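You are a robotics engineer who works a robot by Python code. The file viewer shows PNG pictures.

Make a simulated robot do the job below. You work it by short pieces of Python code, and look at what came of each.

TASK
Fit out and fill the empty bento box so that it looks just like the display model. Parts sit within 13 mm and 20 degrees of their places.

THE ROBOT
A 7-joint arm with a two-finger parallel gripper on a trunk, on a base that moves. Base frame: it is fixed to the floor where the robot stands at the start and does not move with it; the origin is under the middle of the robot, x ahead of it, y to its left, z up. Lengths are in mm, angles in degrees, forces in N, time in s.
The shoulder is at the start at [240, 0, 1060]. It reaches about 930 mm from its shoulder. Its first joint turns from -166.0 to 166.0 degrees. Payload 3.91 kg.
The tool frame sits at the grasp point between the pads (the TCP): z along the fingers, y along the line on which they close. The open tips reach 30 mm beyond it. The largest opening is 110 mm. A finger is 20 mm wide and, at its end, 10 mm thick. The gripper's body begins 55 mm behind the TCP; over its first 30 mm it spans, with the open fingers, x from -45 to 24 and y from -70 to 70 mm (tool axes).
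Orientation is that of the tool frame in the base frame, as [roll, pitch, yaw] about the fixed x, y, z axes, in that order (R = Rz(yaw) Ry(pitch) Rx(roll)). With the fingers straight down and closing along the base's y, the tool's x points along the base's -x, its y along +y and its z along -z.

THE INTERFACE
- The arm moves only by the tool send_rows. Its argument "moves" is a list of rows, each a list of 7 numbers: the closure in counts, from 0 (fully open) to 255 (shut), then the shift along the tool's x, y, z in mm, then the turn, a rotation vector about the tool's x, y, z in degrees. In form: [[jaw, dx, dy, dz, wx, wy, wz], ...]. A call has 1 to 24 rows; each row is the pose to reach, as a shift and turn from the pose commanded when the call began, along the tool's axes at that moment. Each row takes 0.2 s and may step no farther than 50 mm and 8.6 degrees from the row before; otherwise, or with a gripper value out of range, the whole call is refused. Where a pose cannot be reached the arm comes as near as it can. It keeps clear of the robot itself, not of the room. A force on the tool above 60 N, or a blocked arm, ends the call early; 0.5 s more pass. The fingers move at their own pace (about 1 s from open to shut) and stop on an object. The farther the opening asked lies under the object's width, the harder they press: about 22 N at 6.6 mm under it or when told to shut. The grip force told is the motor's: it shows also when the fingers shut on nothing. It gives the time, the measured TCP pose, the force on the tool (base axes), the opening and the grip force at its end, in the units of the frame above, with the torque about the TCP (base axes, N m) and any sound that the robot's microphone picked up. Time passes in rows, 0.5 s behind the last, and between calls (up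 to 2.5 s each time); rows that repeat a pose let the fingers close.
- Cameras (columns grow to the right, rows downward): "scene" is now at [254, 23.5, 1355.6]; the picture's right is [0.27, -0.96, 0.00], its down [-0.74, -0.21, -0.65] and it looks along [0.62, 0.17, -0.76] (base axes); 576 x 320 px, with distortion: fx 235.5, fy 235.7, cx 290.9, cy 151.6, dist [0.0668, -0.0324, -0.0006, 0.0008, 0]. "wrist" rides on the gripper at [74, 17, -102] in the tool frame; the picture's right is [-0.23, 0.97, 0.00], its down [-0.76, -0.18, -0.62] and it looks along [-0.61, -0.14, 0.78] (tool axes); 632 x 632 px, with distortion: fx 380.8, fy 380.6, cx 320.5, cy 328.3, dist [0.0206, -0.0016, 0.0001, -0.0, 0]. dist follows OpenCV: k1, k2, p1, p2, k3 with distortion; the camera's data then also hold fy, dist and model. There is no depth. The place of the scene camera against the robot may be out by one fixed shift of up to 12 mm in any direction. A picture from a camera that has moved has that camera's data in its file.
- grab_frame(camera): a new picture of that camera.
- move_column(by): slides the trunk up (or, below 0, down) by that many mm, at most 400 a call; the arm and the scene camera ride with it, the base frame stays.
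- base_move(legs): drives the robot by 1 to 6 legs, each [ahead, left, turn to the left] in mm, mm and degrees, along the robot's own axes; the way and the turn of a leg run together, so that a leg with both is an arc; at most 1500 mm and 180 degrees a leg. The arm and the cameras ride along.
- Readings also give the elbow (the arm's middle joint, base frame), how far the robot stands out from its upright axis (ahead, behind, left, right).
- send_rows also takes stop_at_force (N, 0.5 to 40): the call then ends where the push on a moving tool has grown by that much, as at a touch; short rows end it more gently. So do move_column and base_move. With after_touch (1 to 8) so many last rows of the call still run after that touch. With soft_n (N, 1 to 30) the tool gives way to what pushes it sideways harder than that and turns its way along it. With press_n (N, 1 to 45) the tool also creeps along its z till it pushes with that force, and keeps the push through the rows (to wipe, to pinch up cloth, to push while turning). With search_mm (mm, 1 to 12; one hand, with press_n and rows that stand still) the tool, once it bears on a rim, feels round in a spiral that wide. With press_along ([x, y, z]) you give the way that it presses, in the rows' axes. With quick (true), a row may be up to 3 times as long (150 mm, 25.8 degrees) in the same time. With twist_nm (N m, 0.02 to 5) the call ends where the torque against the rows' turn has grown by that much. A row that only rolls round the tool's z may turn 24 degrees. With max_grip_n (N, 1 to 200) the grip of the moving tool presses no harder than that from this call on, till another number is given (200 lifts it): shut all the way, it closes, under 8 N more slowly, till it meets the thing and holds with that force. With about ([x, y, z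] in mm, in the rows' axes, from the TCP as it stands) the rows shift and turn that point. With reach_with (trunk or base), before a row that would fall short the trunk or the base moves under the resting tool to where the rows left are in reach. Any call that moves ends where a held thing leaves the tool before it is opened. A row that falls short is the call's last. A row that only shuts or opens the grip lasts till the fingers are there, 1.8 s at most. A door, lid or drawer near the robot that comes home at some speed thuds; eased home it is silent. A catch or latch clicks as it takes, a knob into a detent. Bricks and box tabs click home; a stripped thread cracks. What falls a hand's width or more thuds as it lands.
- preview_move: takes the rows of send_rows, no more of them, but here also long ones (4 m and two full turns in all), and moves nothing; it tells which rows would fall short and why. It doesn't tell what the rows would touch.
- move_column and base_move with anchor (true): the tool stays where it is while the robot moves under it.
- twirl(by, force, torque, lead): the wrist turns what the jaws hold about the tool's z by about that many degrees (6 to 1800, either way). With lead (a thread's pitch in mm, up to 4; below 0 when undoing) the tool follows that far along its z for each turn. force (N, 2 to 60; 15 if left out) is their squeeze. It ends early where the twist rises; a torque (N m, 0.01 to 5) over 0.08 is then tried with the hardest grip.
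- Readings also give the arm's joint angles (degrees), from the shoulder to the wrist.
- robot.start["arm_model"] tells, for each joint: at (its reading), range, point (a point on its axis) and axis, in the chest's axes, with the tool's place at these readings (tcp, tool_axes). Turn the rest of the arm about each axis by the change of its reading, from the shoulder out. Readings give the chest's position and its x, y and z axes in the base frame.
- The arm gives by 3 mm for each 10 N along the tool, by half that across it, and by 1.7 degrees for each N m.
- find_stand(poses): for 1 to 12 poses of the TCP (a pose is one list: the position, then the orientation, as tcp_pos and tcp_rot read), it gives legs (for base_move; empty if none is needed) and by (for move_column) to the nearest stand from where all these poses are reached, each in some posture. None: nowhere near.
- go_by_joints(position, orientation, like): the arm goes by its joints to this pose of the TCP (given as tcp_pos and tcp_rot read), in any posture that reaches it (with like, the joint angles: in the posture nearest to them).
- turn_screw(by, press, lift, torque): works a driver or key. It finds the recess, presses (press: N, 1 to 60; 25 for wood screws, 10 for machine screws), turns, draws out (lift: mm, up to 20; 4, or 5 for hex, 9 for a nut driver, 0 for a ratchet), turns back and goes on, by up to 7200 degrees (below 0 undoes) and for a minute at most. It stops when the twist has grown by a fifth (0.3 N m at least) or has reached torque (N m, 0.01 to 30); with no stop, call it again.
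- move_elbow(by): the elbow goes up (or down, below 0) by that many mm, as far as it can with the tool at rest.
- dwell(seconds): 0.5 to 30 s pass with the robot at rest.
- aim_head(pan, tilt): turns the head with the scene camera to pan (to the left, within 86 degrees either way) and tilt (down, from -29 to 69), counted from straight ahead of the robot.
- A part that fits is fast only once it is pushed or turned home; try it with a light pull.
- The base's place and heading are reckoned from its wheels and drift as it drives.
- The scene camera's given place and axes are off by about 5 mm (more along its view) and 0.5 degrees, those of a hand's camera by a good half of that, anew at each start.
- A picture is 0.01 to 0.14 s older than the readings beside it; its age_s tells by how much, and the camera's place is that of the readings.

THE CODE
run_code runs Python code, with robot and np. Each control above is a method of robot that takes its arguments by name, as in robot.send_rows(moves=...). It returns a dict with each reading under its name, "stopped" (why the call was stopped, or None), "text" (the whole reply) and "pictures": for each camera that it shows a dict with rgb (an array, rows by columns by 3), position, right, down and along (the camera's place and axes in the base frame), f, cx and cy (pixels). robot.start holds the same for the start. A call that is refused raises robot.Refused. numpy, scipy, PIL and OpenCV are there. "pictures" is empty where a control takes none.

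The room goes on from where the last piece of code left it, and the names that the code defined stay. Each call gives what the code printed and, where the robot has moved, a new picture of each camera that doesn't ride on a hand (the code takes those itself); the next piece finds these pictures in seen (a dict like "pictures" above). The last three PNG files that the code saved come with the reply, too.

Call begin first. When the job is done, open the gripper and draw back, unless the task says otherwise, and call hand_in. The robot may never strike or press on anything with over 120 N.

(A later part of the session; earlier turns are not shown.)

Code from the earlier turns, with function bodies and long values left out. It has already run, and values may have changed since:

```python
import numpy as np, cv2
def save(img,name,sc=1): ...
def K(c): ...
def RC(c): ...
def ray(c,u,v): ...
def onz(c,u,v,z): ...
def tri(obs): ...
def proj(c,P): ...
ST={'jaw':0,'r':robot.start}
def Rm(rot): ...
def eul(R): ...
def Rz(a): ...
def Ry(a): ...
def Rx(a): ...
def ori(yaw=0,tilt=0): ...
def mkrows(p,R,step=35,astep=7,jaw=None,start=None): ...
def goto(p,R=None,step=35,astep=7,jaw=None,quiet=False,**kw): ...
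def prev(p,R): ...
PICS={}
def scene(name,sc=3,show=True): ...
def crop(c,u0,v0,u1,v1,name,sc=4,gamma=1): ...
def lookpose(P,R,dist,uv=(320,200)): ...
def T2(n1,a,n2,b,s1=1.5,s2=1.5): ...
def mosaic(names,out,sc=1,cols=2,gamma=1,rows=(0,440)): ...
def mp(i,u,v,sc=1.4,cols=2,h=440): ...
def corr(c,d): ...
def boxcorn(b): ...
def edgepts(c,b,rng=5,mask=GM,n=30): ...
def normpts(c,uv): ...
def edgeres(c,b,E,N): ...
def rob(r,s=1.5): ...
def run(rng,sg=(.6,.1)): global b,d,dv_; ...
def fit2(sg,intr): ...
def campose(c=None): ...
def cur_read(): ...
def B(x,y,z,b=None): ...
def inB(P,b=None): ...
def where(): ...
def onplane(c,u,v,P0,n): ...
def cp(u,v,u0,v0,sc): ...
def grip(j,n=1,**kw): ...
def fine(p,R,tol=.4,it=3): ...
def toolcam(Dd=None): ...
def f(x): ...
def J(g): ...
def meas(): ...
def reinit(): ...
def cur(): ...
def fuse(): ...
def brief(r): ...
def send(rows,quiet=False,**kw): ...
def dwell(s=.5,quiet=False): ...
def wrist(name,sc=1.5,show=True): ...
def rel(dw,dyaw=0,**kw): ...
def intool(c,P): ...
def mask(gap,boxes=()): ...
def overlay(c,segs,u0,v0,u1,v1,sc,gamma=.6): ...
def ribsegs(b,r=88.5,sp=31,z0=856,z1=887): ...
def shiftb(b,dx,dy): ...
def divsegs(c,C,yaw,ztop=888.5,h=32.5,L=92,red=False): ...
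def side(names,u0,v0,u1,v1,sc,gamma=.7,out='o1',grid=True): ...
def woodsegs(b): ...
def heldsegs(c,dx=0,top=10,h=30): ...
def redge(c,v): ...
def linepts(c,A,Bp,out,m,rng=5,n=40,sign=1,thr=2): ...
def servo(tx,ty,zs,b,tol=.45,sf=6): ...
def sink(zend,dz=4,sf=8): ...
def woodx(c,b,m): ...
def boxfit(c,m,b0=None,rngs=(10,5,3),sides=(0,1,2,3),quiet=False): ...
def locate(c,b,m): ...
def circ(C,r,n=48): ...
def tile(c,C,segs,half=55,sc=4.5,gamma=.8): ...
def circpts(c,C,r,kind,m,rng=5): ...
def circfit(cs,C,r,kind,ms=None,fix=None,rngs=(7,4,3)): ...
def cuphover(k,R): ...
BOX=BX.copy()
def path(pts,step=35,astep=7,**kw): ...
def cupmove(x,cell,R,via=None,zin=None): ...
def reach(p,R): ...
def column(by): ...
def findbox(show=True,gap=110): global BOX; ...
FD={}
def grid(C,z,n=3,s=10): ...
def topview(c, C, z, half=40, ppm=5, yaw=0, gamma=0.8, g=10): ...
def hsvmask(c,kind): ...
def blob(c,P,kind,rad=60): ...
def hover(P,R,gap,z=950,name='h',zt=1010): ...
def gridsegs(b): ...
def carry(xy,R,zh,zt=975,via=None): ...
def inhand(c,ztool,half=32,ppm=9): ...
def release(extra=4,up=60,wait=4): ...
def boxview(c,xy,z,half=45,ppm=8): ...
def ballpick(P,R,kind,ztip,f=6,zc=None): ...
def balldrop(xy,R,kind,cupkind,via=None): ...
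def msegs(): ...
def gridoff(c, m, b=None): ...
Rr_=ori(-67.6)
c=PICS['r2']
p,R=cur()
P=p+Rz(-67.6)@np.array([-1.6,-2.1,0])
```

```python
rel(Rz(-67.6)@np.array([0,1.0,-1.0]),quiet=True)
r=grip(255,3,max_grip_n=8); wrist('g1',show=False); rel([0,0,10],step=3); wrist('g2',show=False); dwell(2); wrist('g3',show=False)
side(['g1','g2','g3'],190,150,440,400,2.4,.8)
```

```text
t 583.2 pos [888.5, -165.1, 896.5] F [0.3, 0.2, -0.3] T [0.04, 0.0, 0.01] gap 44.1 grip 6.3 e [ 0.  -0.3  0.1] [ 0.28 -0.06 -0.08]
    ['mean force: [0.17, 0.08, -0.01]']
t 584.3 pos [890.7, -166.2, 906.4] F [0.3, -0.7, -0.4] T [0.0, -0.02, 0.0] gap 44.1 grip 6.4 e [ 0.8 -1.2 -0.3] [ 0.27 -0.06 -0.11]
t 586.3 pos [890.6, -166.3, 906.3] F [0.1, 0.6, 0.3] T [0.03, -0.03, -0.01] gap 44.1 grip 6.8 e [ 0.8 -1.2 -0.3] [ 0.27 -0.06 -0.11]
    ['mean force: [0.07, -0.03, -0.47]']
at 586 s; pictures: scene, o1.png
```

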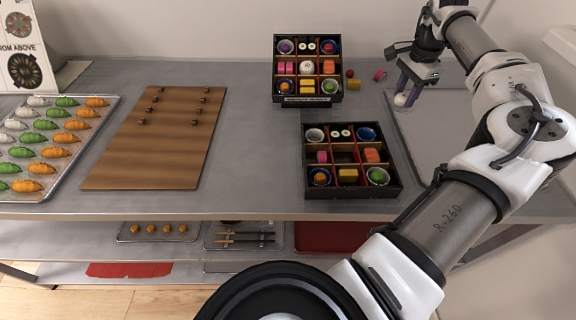

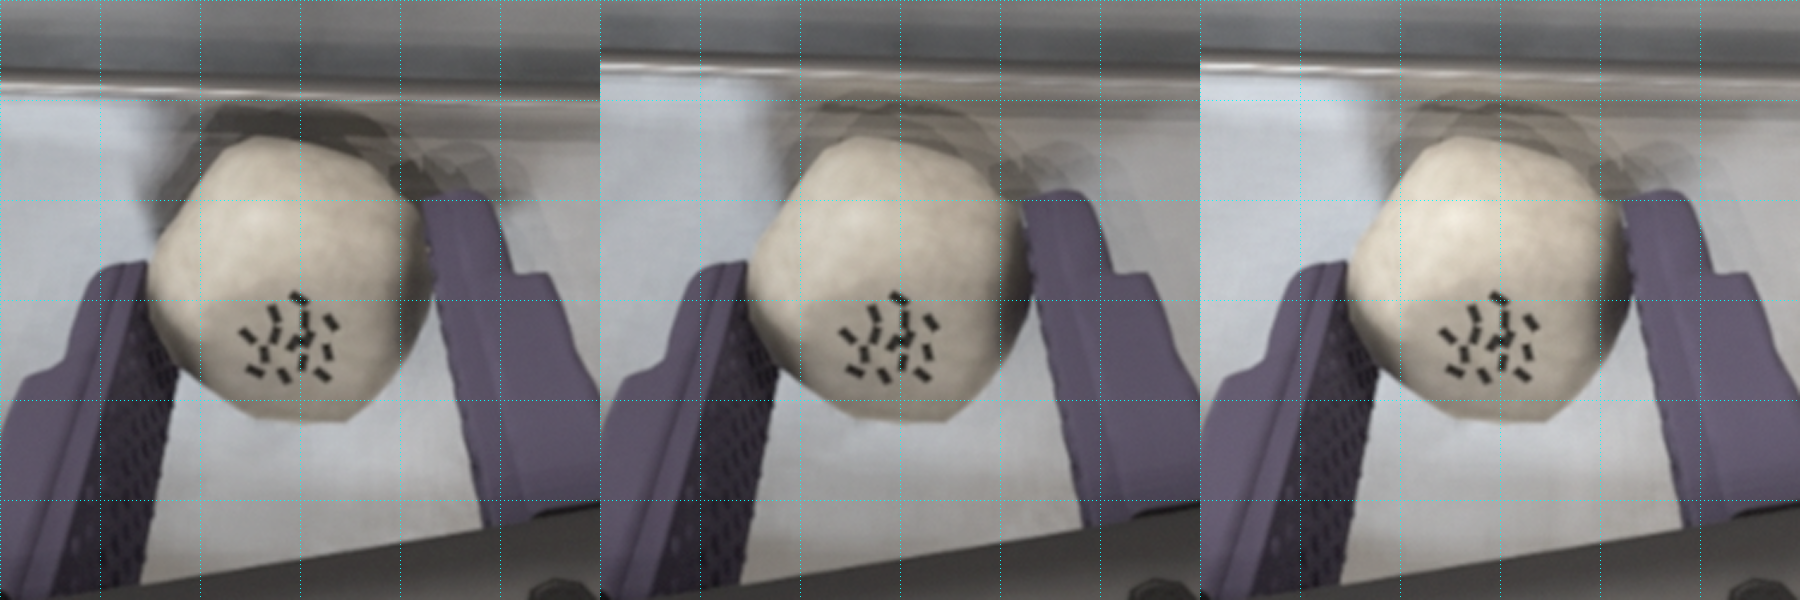

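```python
Rp=ori(BOX[2]-45)
c=carry((0,0),Rp,945,zt=975,via=(740,-100))
m_=mask(44,[((-26,26),(-26,26),(10,45))])
print(gridoff(c,m_)); 
save(c['rgb'],'a.png',1.5)
```

```text
t 591.2 pos [660.0, -1.8, 943.2] F [-0.1, -1.0, -0.1] T [-0.03, 0.01, 0.02] gap 44.1 grip 6.9 e [-0.6  0.2 -0.8] [-0.19  0.05 -0.07]
{'x': [(np.float64(-0.2), 22), (np.float64(0.2), 25)], 'y': [(np.float64(0.4), 17), (np.float64(0.6), 53)]}
at 591 s; pictures: scene, o2.png, a.png
```

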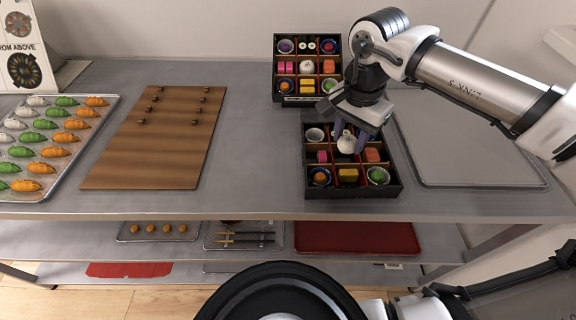

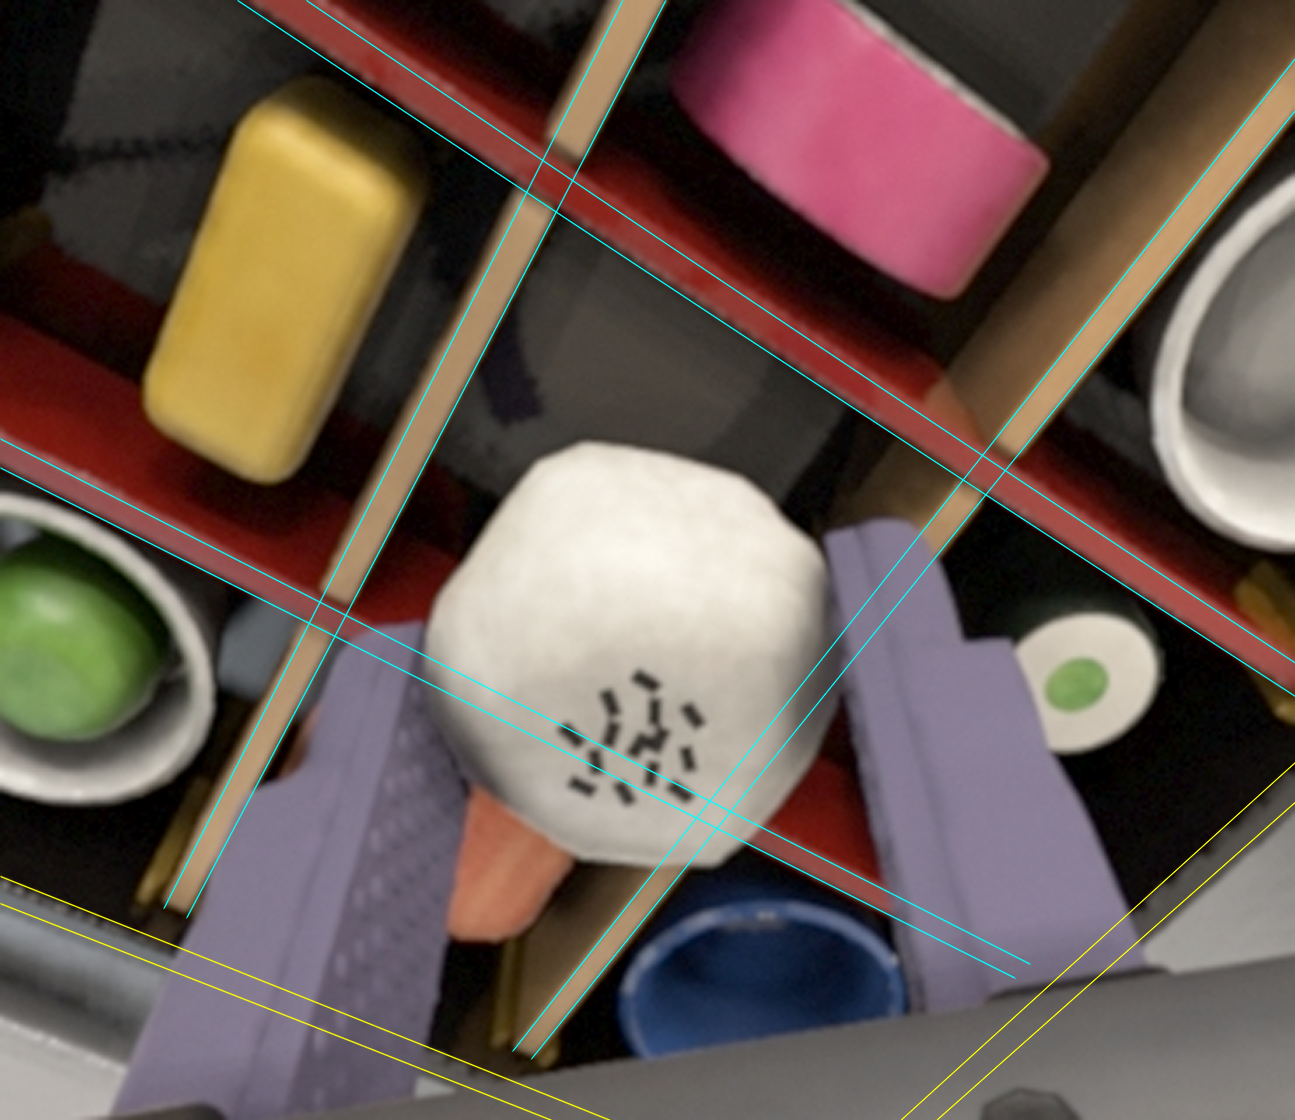

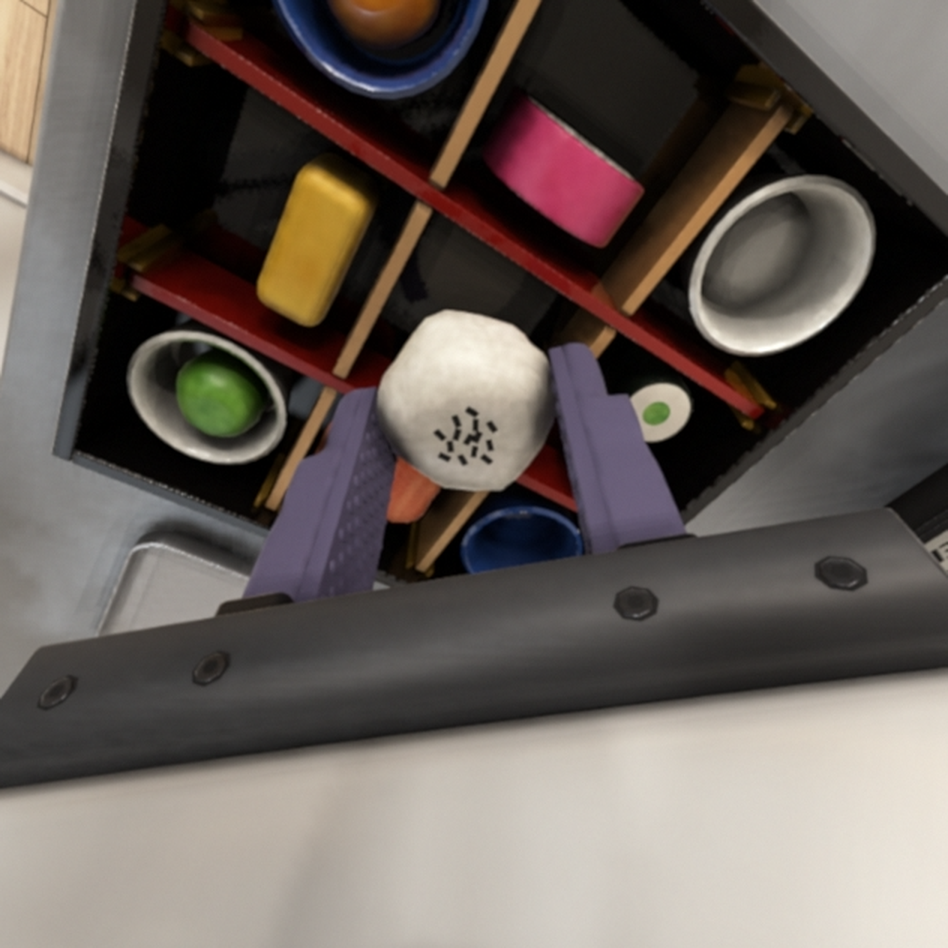

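```python
goto(B(0,0.4,926),Rp,step=6,quiet=True)
r=goto(B(0,0.4,916.5),Rp,step=2.5,stop_at_force=2.5); wrist('pl2',show=False)
assert r['tcp_pos'][2]<919.5
c=release(4,wait=5); mosaic(['pl2','rl'],'m',1.4,gamma=.8)
save(boxview(c,(0,0),884),'a.png')
```

```text
t 593.6 pos [661.4, 0.3, 916.4] F [0.3, -0.4, -0.9] T [0.03, -0.01, -0.02] gap 44.1 grip 6.6 e [ 0.7  1.3 -0.9] [-0.18  0.07 -0.08]
t 596.9 pos [662.0, -1.5, 976.3] F [0.0, -1.2, -0.6] T [-0.01, 0.03, 0.0] gap 48.0 grip 0.0 e [ 0.8 -0.  -0.4] [-0.15  0.09 -0.1 ]
at 597 s; pictures: scene, m.png, a.png
```

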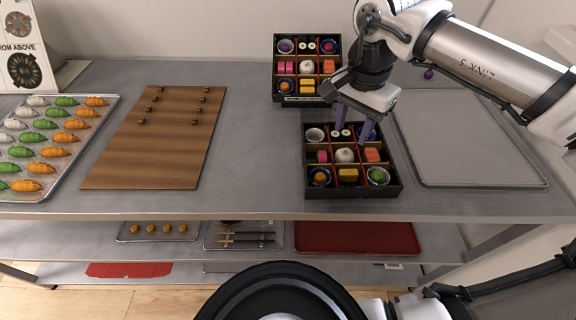

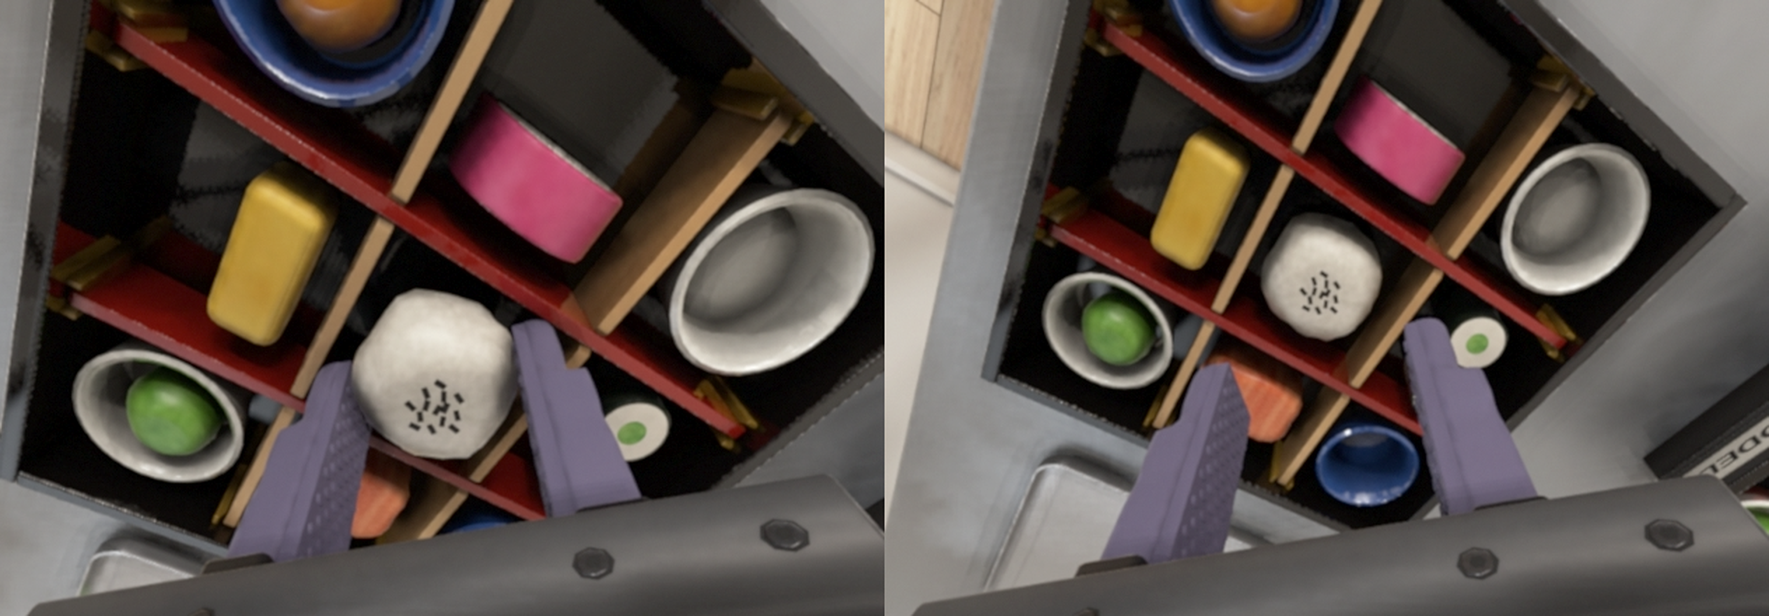

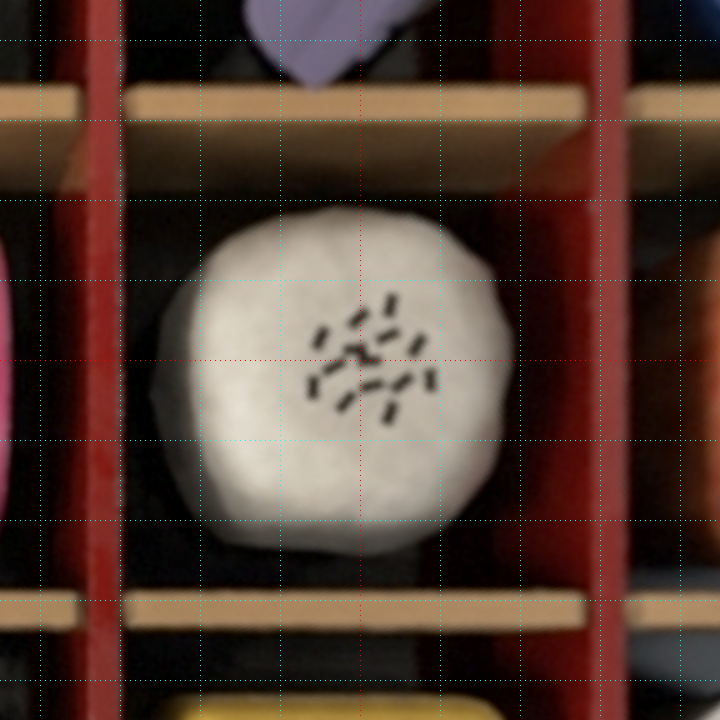

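```python
p,R=cur(); goto([p[0],p[1],1040],quiet=True)
print(ST['r']['text'])
for nm,P in [('tam2',[972,-31,897]),('tam2hi',[972,-31,990]),('kam2',[1033,-119,897]),('red',[1031,-22,890])]:
    for yaw in (0,-60,-90):
        print(nm,yaw,reach(P,ori(yaw)))
```

```text
clock: 598.0
tcp_pos: [660.1, -1.0, 1039.5]
tcp_rot: [-179.9, 0.1, 144.4]
force: [-0.1, 0.9, 0.0]
torque: [-0.01, 0.02, -0.02]
finger_gap: 48.0
grip_force: 0.2
joint angles: [83.1, 111.3, -65.6, 113.7, -60.2, 102.0, -98.3]
elbow: [397.6, -231.4, 1150.6]
joints allow a turn about the tool's z of: [10.0, -80.0]
trunk travel left (down, up): [-523.0, 159.0]
robot x, y, heading: [42.6, 51.2, 7.9]
stands out: [659.0, 340.0, 340.0, 400.0]
chest position: [183.4, 68.0, 1008.4]
chest axes: [[0.991, 0.1339, 0.0], [-0.1339, 0.991, 0.0], [0.0, 0.0, 1.0]]
head pan, tilt: [0.0, 49.9]
tam2 0 True
tam2 -60 True
tam2 -90 True
would fall short: row 11 (row 11: joint 7 at its end (1 is at the shoulder); short by 10.0 mm and 1.0 degrees; another posture of the arm reaches the last pose; with reach_with the robot looks for a place from which the rows are in reach)
tam2hi 0 False
tam2hi -60 True
tam2hi -90 True
would fall short: row 12, 13, 14 (row 12: joint 7 at its end (1 is at the shoulder); short by 18.0 mm and 2.0 degrees; no clear posture reaches the last pose from here; it does with the base 200.0 mm ahead and 0.0 to the left; with reach_with the robot looks for a place from which the rows are in reach)
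kam2 0 False
would fall short: row 12, 13, 14 (row 12: the arm is stretched; short by 7.0 mm and 0.0 degrees; no clear posture reaches the last pose from here; it does with the base 200.0 mm ahead and 0.0 to the left; with reach_with the robot looks for a place from which the rows are in reach)
kam2 -60 False
would fall short: row 12, 13, 14 (row 12: the arm is stretched; short by 7.0 mm and 1.0 degrees; no clear posture reaches the last pose from here; it does with the base 200.0 mm ahead and 0.0 to the left; with reach_with the robot looks for a place from which the rows are in reach)
kam2 -90 False
would fall short: row 13, 14 (row 13: joint 7 at its end (1 is at the shoulder); short by 17.0 mm and 2.0 degrees; no clear posture reaches the last pose from here; it does with the base 100.0 mm ahead and 0.0 to the left; it does with the tool turned by [0.0, -30.0, 0.0] degrees about the base axes; with reach_with the robot looks for a place from which the rows are in reach)
red 0 False
would fall short: row 13, 14 (row 13: the arm is stretched; short by 13.0 mm and 1.0 degrees; no clear posture reaches the last pose from here; it does with the base 100.0 mm ahead and 0.0 to the left; it does with the tool turned by [-8.0, -29.0, 0.0] degrees about the base axes; with reach_with the robot looks for a place from which the rows are in reach)
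red -60 False
would fall short: row 13, 14 (row 13: the arm is stretched; short by 14.0 mm and 2.0 degrees; no clear posture reaches the last pose from here; it does with the base 100.0 mm ahead and 0.0 to the left; it does with the tool turned by [0.0, -30.0, 0.0] degrees about the base axes; with reach_with the robot looks for a place from which the rows are in reach)
red -90 False
at 598 s; pictures: scene
```

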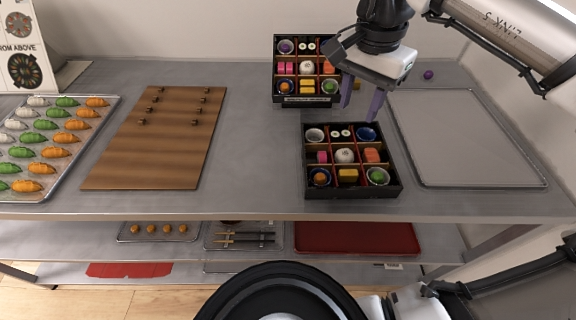

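```python
print([(j['at'],j['range']) for j in robot.start['arm_model']['joints']] if 'joints' in robot.start['arm_model'] else robot.start['arm_model'])
R_=ori(-20,-12)
assert reach([950,-70,1030],R_)
goto([950,-70,1030],R_,jaw=J(80)); dwell(1,quiet=True); c=wrist('t0',show=False)
save(overlay(c,msegs(),0,0,632,440,2.2,.8),'a.png')
save(topview(c,[1000,-50],876,half=110,ppm=4),'b.png')
```

```text
{'at': [62.31, 116.55, -35.43, 123.34, -33.82, 111.29, -93.64], 'range': [[-164.0, 164.0], [-66.0, 124.0], [-147.0, 147.0], [2.0, 147.0], [-164.0, 164.0], [-115.0, 115.0], [-172.0, 172.0]], 'point': [[100.0, 0.0, 100.0], [100.0, 0.0, 0.0], [144.9, -85.5, 48.3], [261.8, -264.3, 186.6], [287.5, -169.0, 255.8], [301.9, 58.6, 344.7], [301.9, 58.6, 274.7]], 'axis': [[0.0, 0.0, -1.0], [-0.8854, -0.4647, 0.0], [0.4157, -0.7921, 0.447], [-0.8419, -0.1492, 0.5186], [0.059, 0.9298, 0.3632], [-0.998, 0.0633, 0.0], [0.0, 0.0001, -1.0]], 'slides': [False, False, False, False, False, False, False], 'tcp': [301.9, 58.6, 139.7], 'tool_axes': [[-1.0, -0.0002, 0.0], [-0.0002, 1.0, 0.0001], [0.0, 0.0001, -1.0]]}
t 600.2 pos [951.6, -69.3, 1028.1] F [-0.6, 0.5, -0.1] T [0.0, -0.01, 0.01] gap 79.9 grip 0.0 e [ 1.4  0.6 -1.5] [ 0.3   0.13 -0.12]
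at 601 s; pictures: scene, a.png, b.png
```

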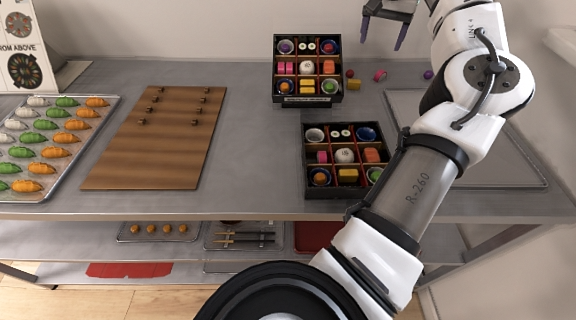

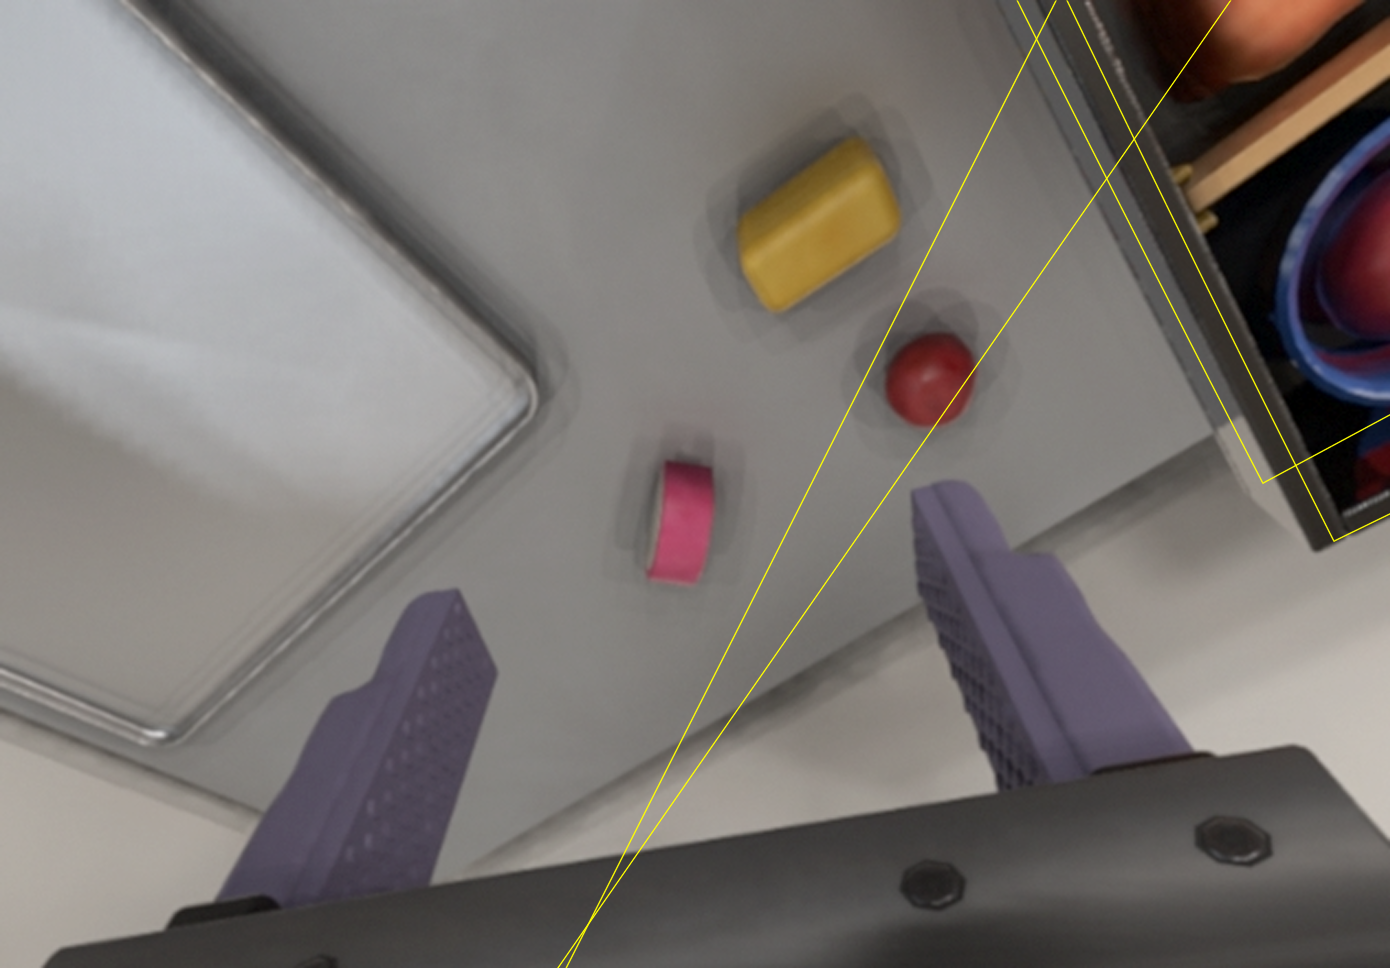

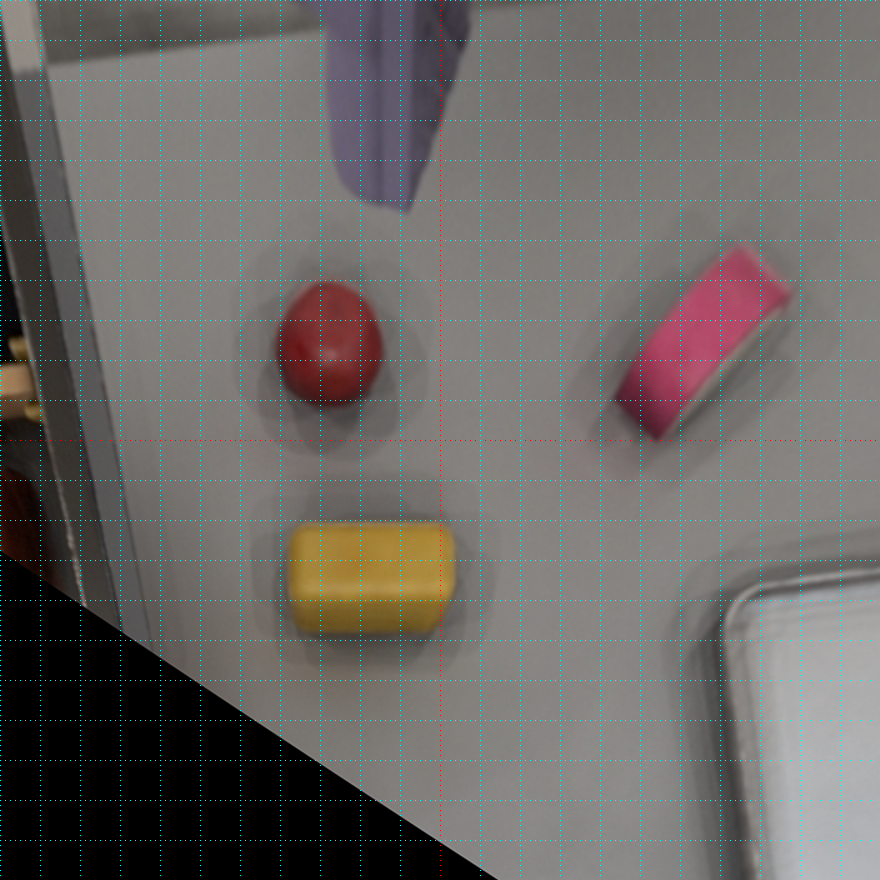

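```python
Rt=ori(-90,20)
T2=np.array([970.2,-32.9,868]); tc=T2-Rt@np.array([0,0,21.]); print(tc)
assert reach([950,-80,1030],Rt)
goto([950,-80,1020],Rt,jaw=J(42),quiet=True)
P1=tc-Rt@np.array([0,0,70.]); assert reach(P1,Rt) and reach(tc,Rt)
goto(P1,Rt,step=15); c=wrist('t1',show=False)
save(c['rgb'],'a.png',1.5); save(topview(c,T2,876,half=40,ppm=8),'b.png')
```

```text
[970.2        -40.08242301 887.73354504]
would fall short: row 3, 4 (row 3: the arm is stretched; short by 2.0 mm and 12.0 degrees; the last pose is in reach with the trunk moved by 50.0 mm; with reach_with the robot looks for a place from which the rows are in reach)
Traceback (most recent call last):
  File "code114", line 3, in <module>
    assert reach([950,-80,1030],Rt)
           ~~~~~^^^^^^^^^^^^^^^^^^^
AssertionError
at 601 s; pictures: scene
```

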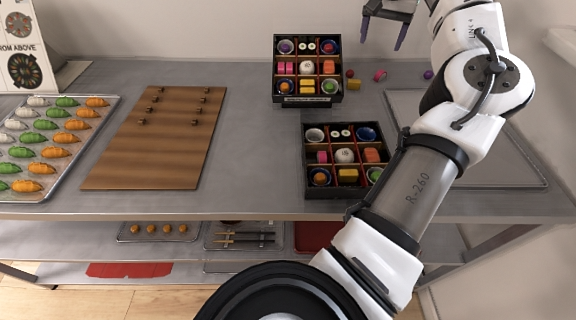

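```python
goto([700,0,1060],ori(0),quiet=True)
print(ST['r']['stands out'],ST['r']['elbow'])
bx=BOX.copy()
r=robot.base_move(legs=[[90,-60,0]]); ST['r']=r; reinit(); print(r['text'])
```

```text
[692.0, 340.0, 340.0, 389.0] [436.1, -214.6, 1145.4]
clock: 604.6
tcp_pos: [796.1, -47.7, 1060.7]
tcp_rot: [-179.8, 0.2, 179.7]
force: [0.4, 0.5, -0.6]
torque: [0.02, 0.0, -0.01]
finger_gap: 79.9
grip_force: 0.0
joint angles: [75.8, 109.8, -65.4, 104.8, -63.7, 107.1, -134.8]
elbow: [536.0, -264.0, 1147.1]
trunk travel left (down, up): [-525.0, 158.0]
robot x, y, heading: [141.6, 3.6, 7.6]
stands out: [693.0, 340.0, 340.0, 389.0]
chest position: [281.5, 19.9, 1010.2]
chest axes: [[0.9913, 0.132, -0.0004], [-0.132, 0.9913, 0.0002], [0.0005, -0.0001, 1.0]]
head pan, tilt: [0.0, 49.9]
at 605 s; pictures: scene
```

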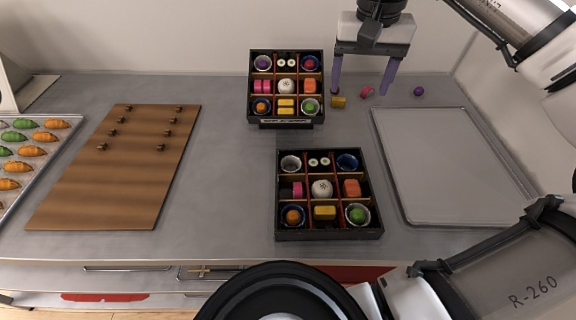

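```python
findbox(); print(bx.round(2)); print(gridoff(PICS['fb'],mask(110)))
```

```text
box [660.85  -2.87   9.11 891.68] rms 0.05 n [50  0 32  0] TCP in box [   6.11    1.26 1076.27]
[-0.44408418 -0.09163317]
   wood [-0.27  0.19] zrim 891.7 TCP in box [   6.42    1.26 1076.27] yaw err 0.18
[660.55  -2.92   9.11  99.47  99.37 891.7 ]
[660.65  -1.64   9.48  99.47  99.37 891.7 ]
{'x': [(np.float64(-0.1), 57), (np.float64(0.2), 57)], 'y': [(np.float64(0.0), 58), (np.float64(1.1), 54)]}
at 607 s; pictures: scene, o2.png
```

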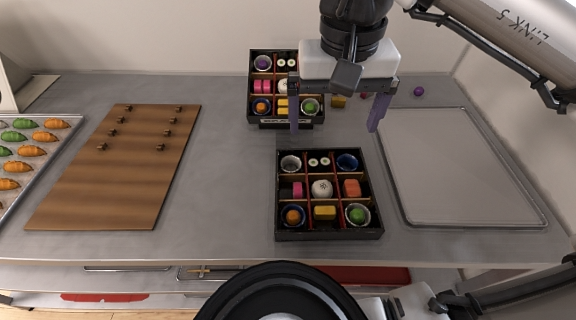

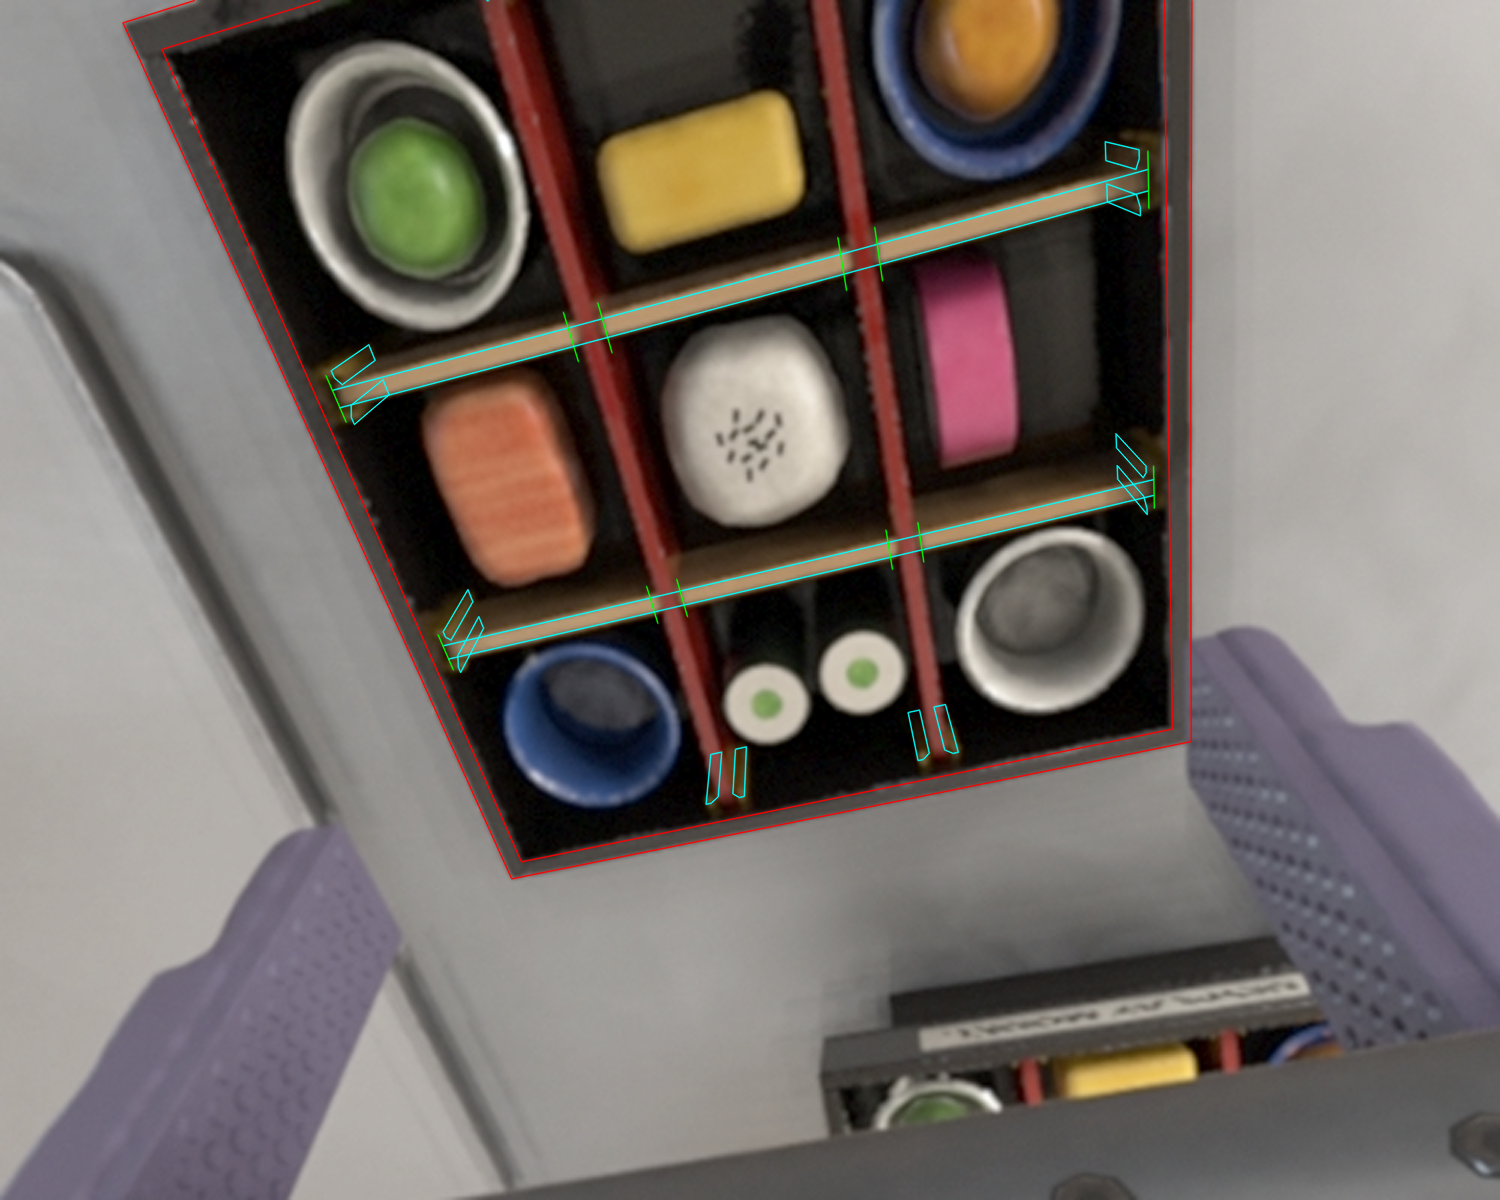

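```python
T2=np.array([969.9,-36.2,868]); tc=T2-Rt@np.array([0,0,21.]); print(tc)
assert reach([900,-90,1040],Rt)
goto([900,-90,1040],Rt,jaw=J(42),quiet=True)
P1=tc-Rt@np.array([0,0,70.]); assert reach(P1,Rt) and reach(tc,Rt)
goto(P1+[0,-10,35],Rt,quiet=True)
goto(P1,Rt,step=10,stop_at_force=4); c=wrist('t1',show=False)
save(c['rgb'],'a.png',1.5); save(topview(c,T2,876,half=40,ppm=8),'b.png')
```

```text
[969.9        -43.38242301 887.73354504]
t 614.2 pos [969.2, -65.0, 952.4] F [-0.6, -0.9, -0.7] T [0.03, 0.03, 0.0] gap 44.2 grip 0.0 e [-0.5  2.  -1.6] [ 0.08 -0.13  0.04]
at 614 s; pictures: scene, a.png, b.png
```

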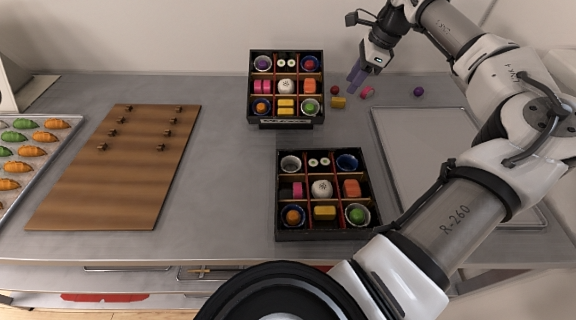

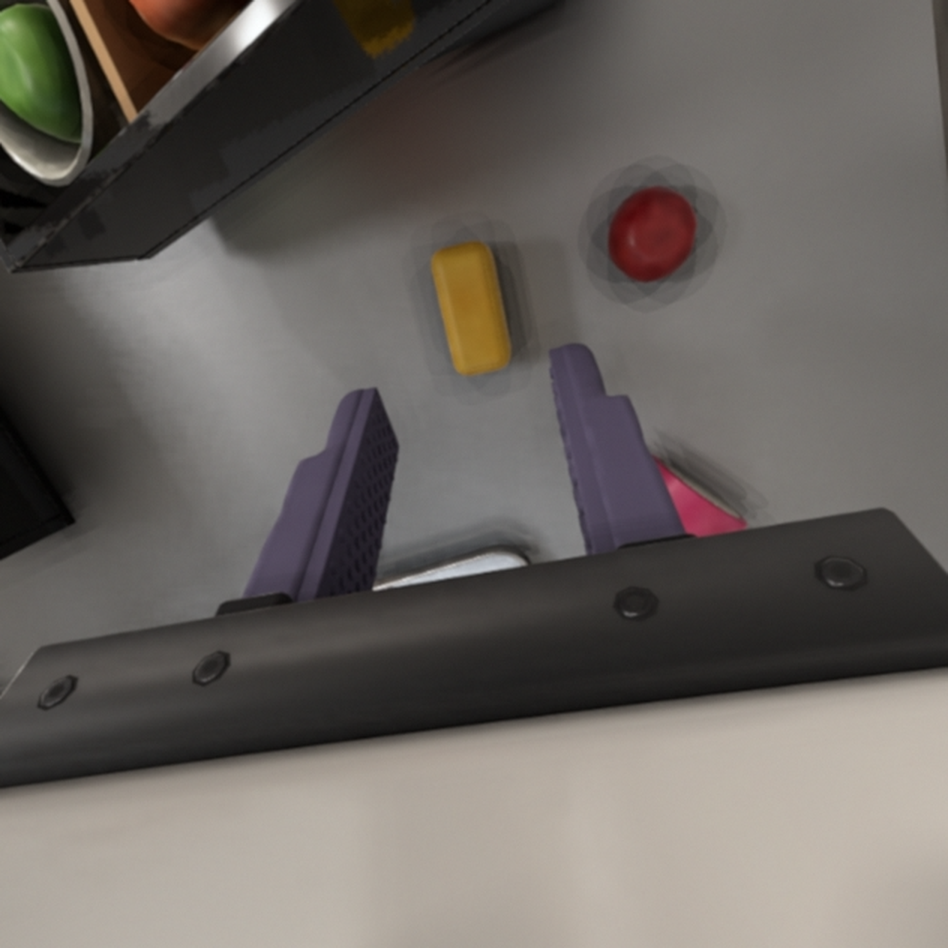

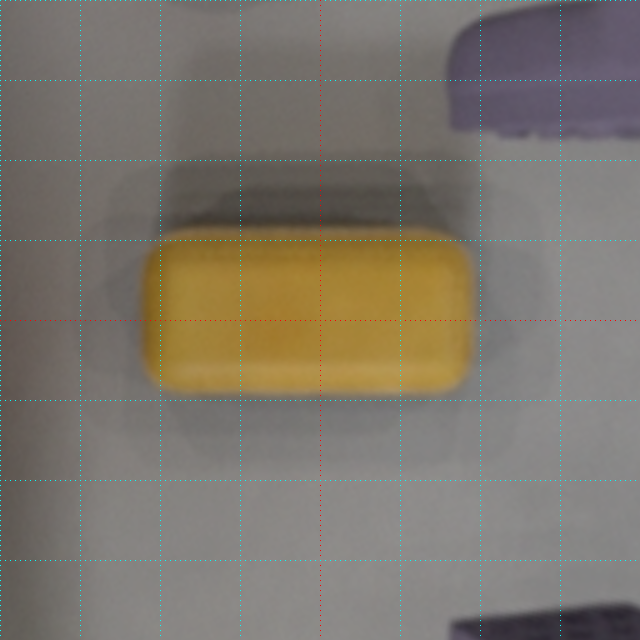

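```python
T2=np.array([970.8,-34.7,868]); tc=T2-Rt@np.array([0,0,21.])
goto(tc-Rt@np.array([0,0,45.]),Rt,step=10,jaw=J(38),quiet=True)
r=goto(tc,Rt,step=4,stop_at_force=3); assert not r['stopped']; wrist('g1',show=False)
r=grip(255,3,max_grip_n=7); rel([0,0,10],step=3); wrist('g2',show=False); dwell(1); wrist('g3',show=False)
mosaic(['g1','g3'],'m',1.3,gamma=.8)
```

```text
t 618.1 pos [971.6, -41.7, 887.5] F [0.5, -0.5, -1.3] T [0.0, -0.01, 0.03] gap 38.0 grip 0.1 e [ 0.3 -0.2 -0.4] [ 0.1  -0.16  0.09]
t 620.2 pos [971.5, -41.7, 887.4] F [0.9, 0.1, 0.2] T [-0.01, -0.02, -0.04] gap 19.8 grip 6.2 e [ 0.3 -0.2 -0.4] [ 0.1  -0.16  0.09]
    ['mean force: [-0.15, 0.05, 0.07]']
t 621.3 pos [971.2, -40.4, 897.4] F [0.4, -0.4, -0.3] T [-0.02, -0.02, 0.02] gap 19.8 grip 5.8 e [-0.2  0.6 -0.2] [ 0.09 -0.13  0.02]
t 622.3 pos [971.2, -40.5, 897.2] F [0.2, 0.7, 0.3] T [0.03, 0.03, 0.0] gap 19.8 grip 6.3 e [-0.2  0.6 -0.2] [ 0.09 -0.13  0.02]
    ['mean force: [0.06, -0.2, -0.3]']
at 622 s; pictures: scene, m.png
```

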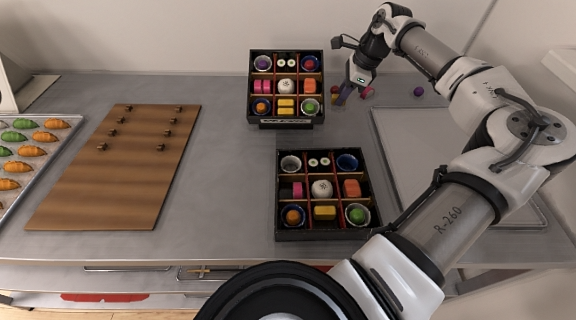

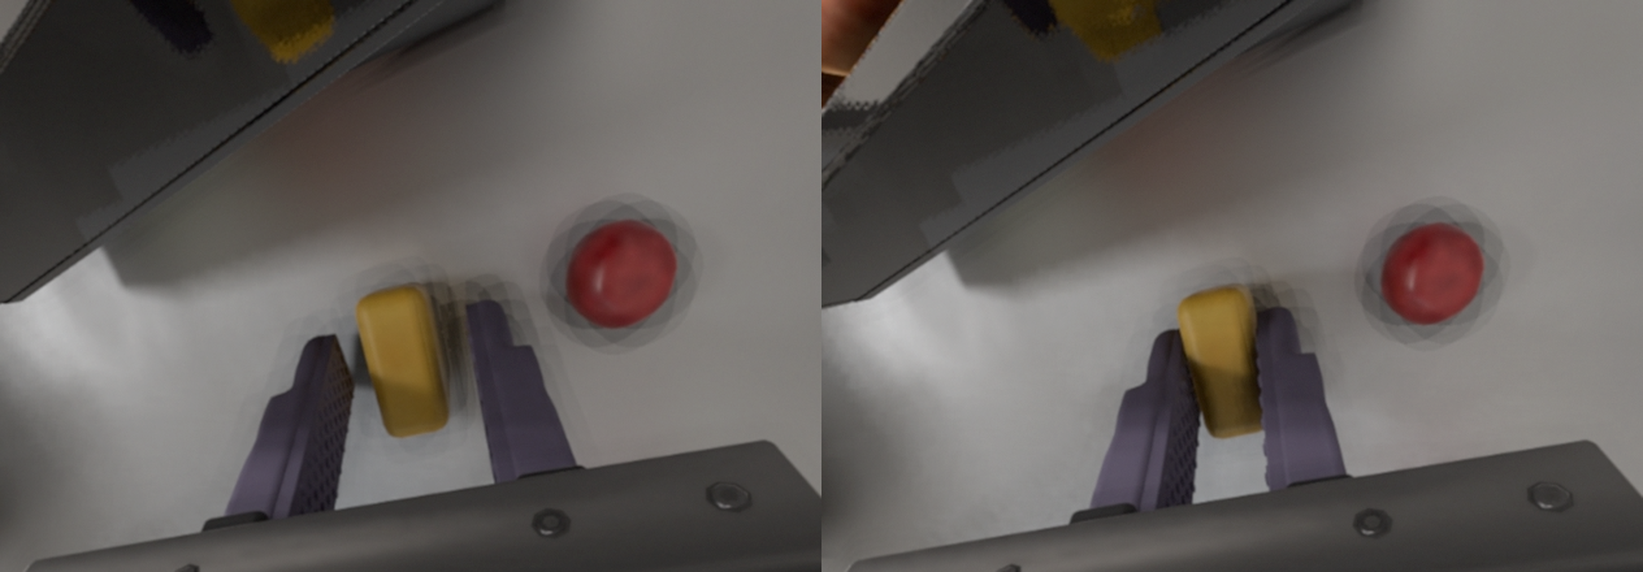

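```python
S2=np.array([850,-78,868.]); ts=S2-Rt@np.array([0,0,21.])
goto([968,-70,930],Rt,step=15,quiet=True)
assert reach([ts[0],ts[1],930],Rt) and reach(ts,Rt)
goto([ts[0],ts[1],930],Rt,step=25,quiet=True); goto(ts+[0,0,10],Rt,step=8,quiet=True)
r=goto(ts+[0,0,-1],Rt,step=2,stop_at_force=2)
c=release(8,up=80); save(c['rgb'],'a.png',1.3); save(topview(c,S2,876,half=40,ppm=8),'b.png')
```

```text
t 624.3 pos [969.0, -70.3, 930.6] F [0.8, -1.0, -0.2] T [0.0, 0.01, -0.02] gap 0.7 grip 0.0 e [-0.2  0.6 -0.2] [ 0.09 -0.13  0.02]
    ['stopped in row 3: the held thing left the tool; the commanded pose is now the measured one']
t 628.3 pos [850.7, -84.5, 886.5] F [-0.8, -1.3, -0.4] T [0.02, 0.0, -0.01] gap 0.7 grip 0.1 e [0.9 0.8 0. ] [-0.03  0.08  0.05]
t 631.6 pos [851.3, -111.8, 963.9] F [-0.1, -0.8, -0.2] T [0.0, 0.0, 0.0] gap 7.8 grip 0.1 e [0.6 0.3 1.9] [-0.08  0.03  0.03]
at 632 s; pictures: scene, a.png, b.png
```

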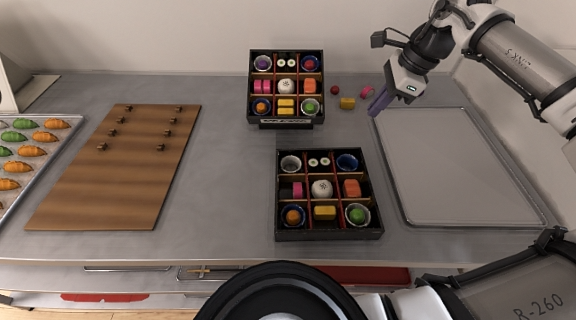

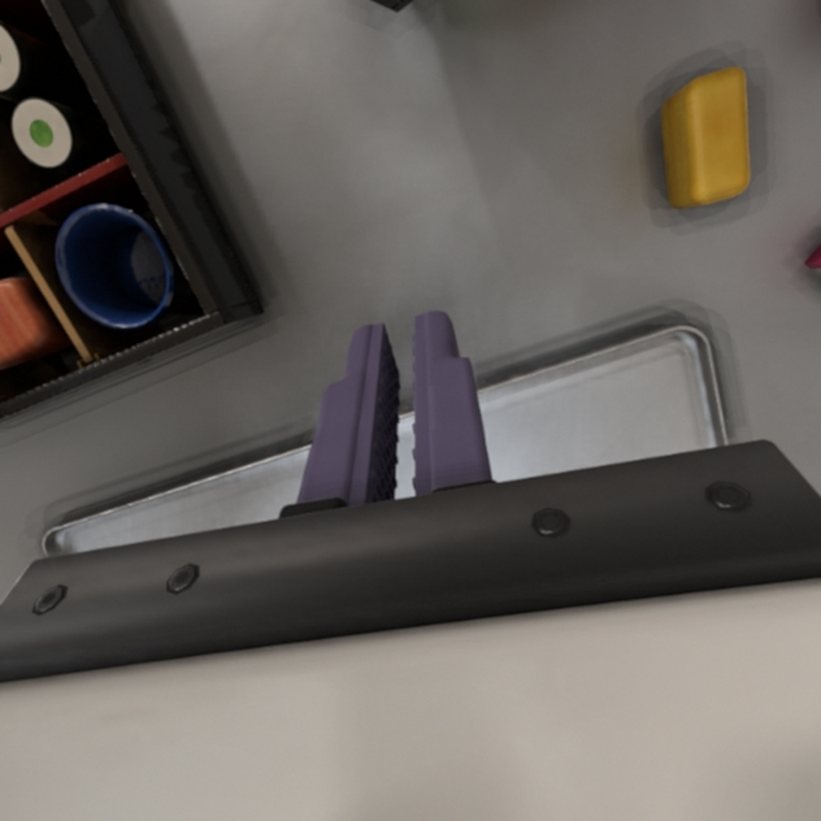

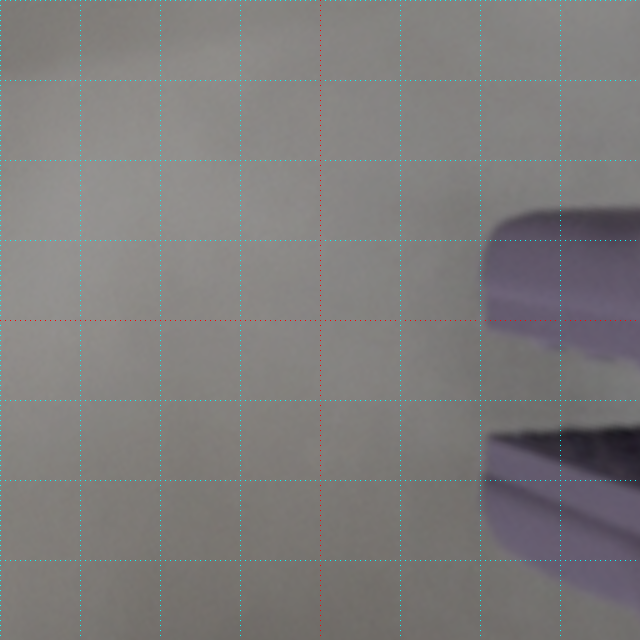

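```python
c=PICS['rl']; q=blob(c,[965,-55,863],'yellow',rad=150)[0]; P=onz(c,*q,863); print(P)
goto([860,-110,1010],Rt,jaw=J(70),quiet=True)
Rv=ori(-45,0)
goto([P[0]-10,P[1]-25,1010],Rv); c=wrist('t2',show=False)
goto([P[0]-10,P[1]-45,1010],ori(-90,10),quiet=True); c2=wrist('t3',show=False)
mosaic(['t2','t3'],'m',1.3,gamma=.8)
save(np.hstack([topview(c,P,876,half=40,ppm=8),topview(c2,P,876,half=40,ppm=8)]),'b.png')
```

```text
[970.16059957 -59.6528611  863.        ]
t 634.5 pos [959.9, -84.3, 1009.3] F [0.2, -0.1, 0.4] T [-0.02, 0.02, -0.03] gap 69.8 grip 0.1 e [-0.9 -0.  -0.1] [-0.12  0.13 -0.  ]
at 636 s; pictures: scene, m.png, b.png
```

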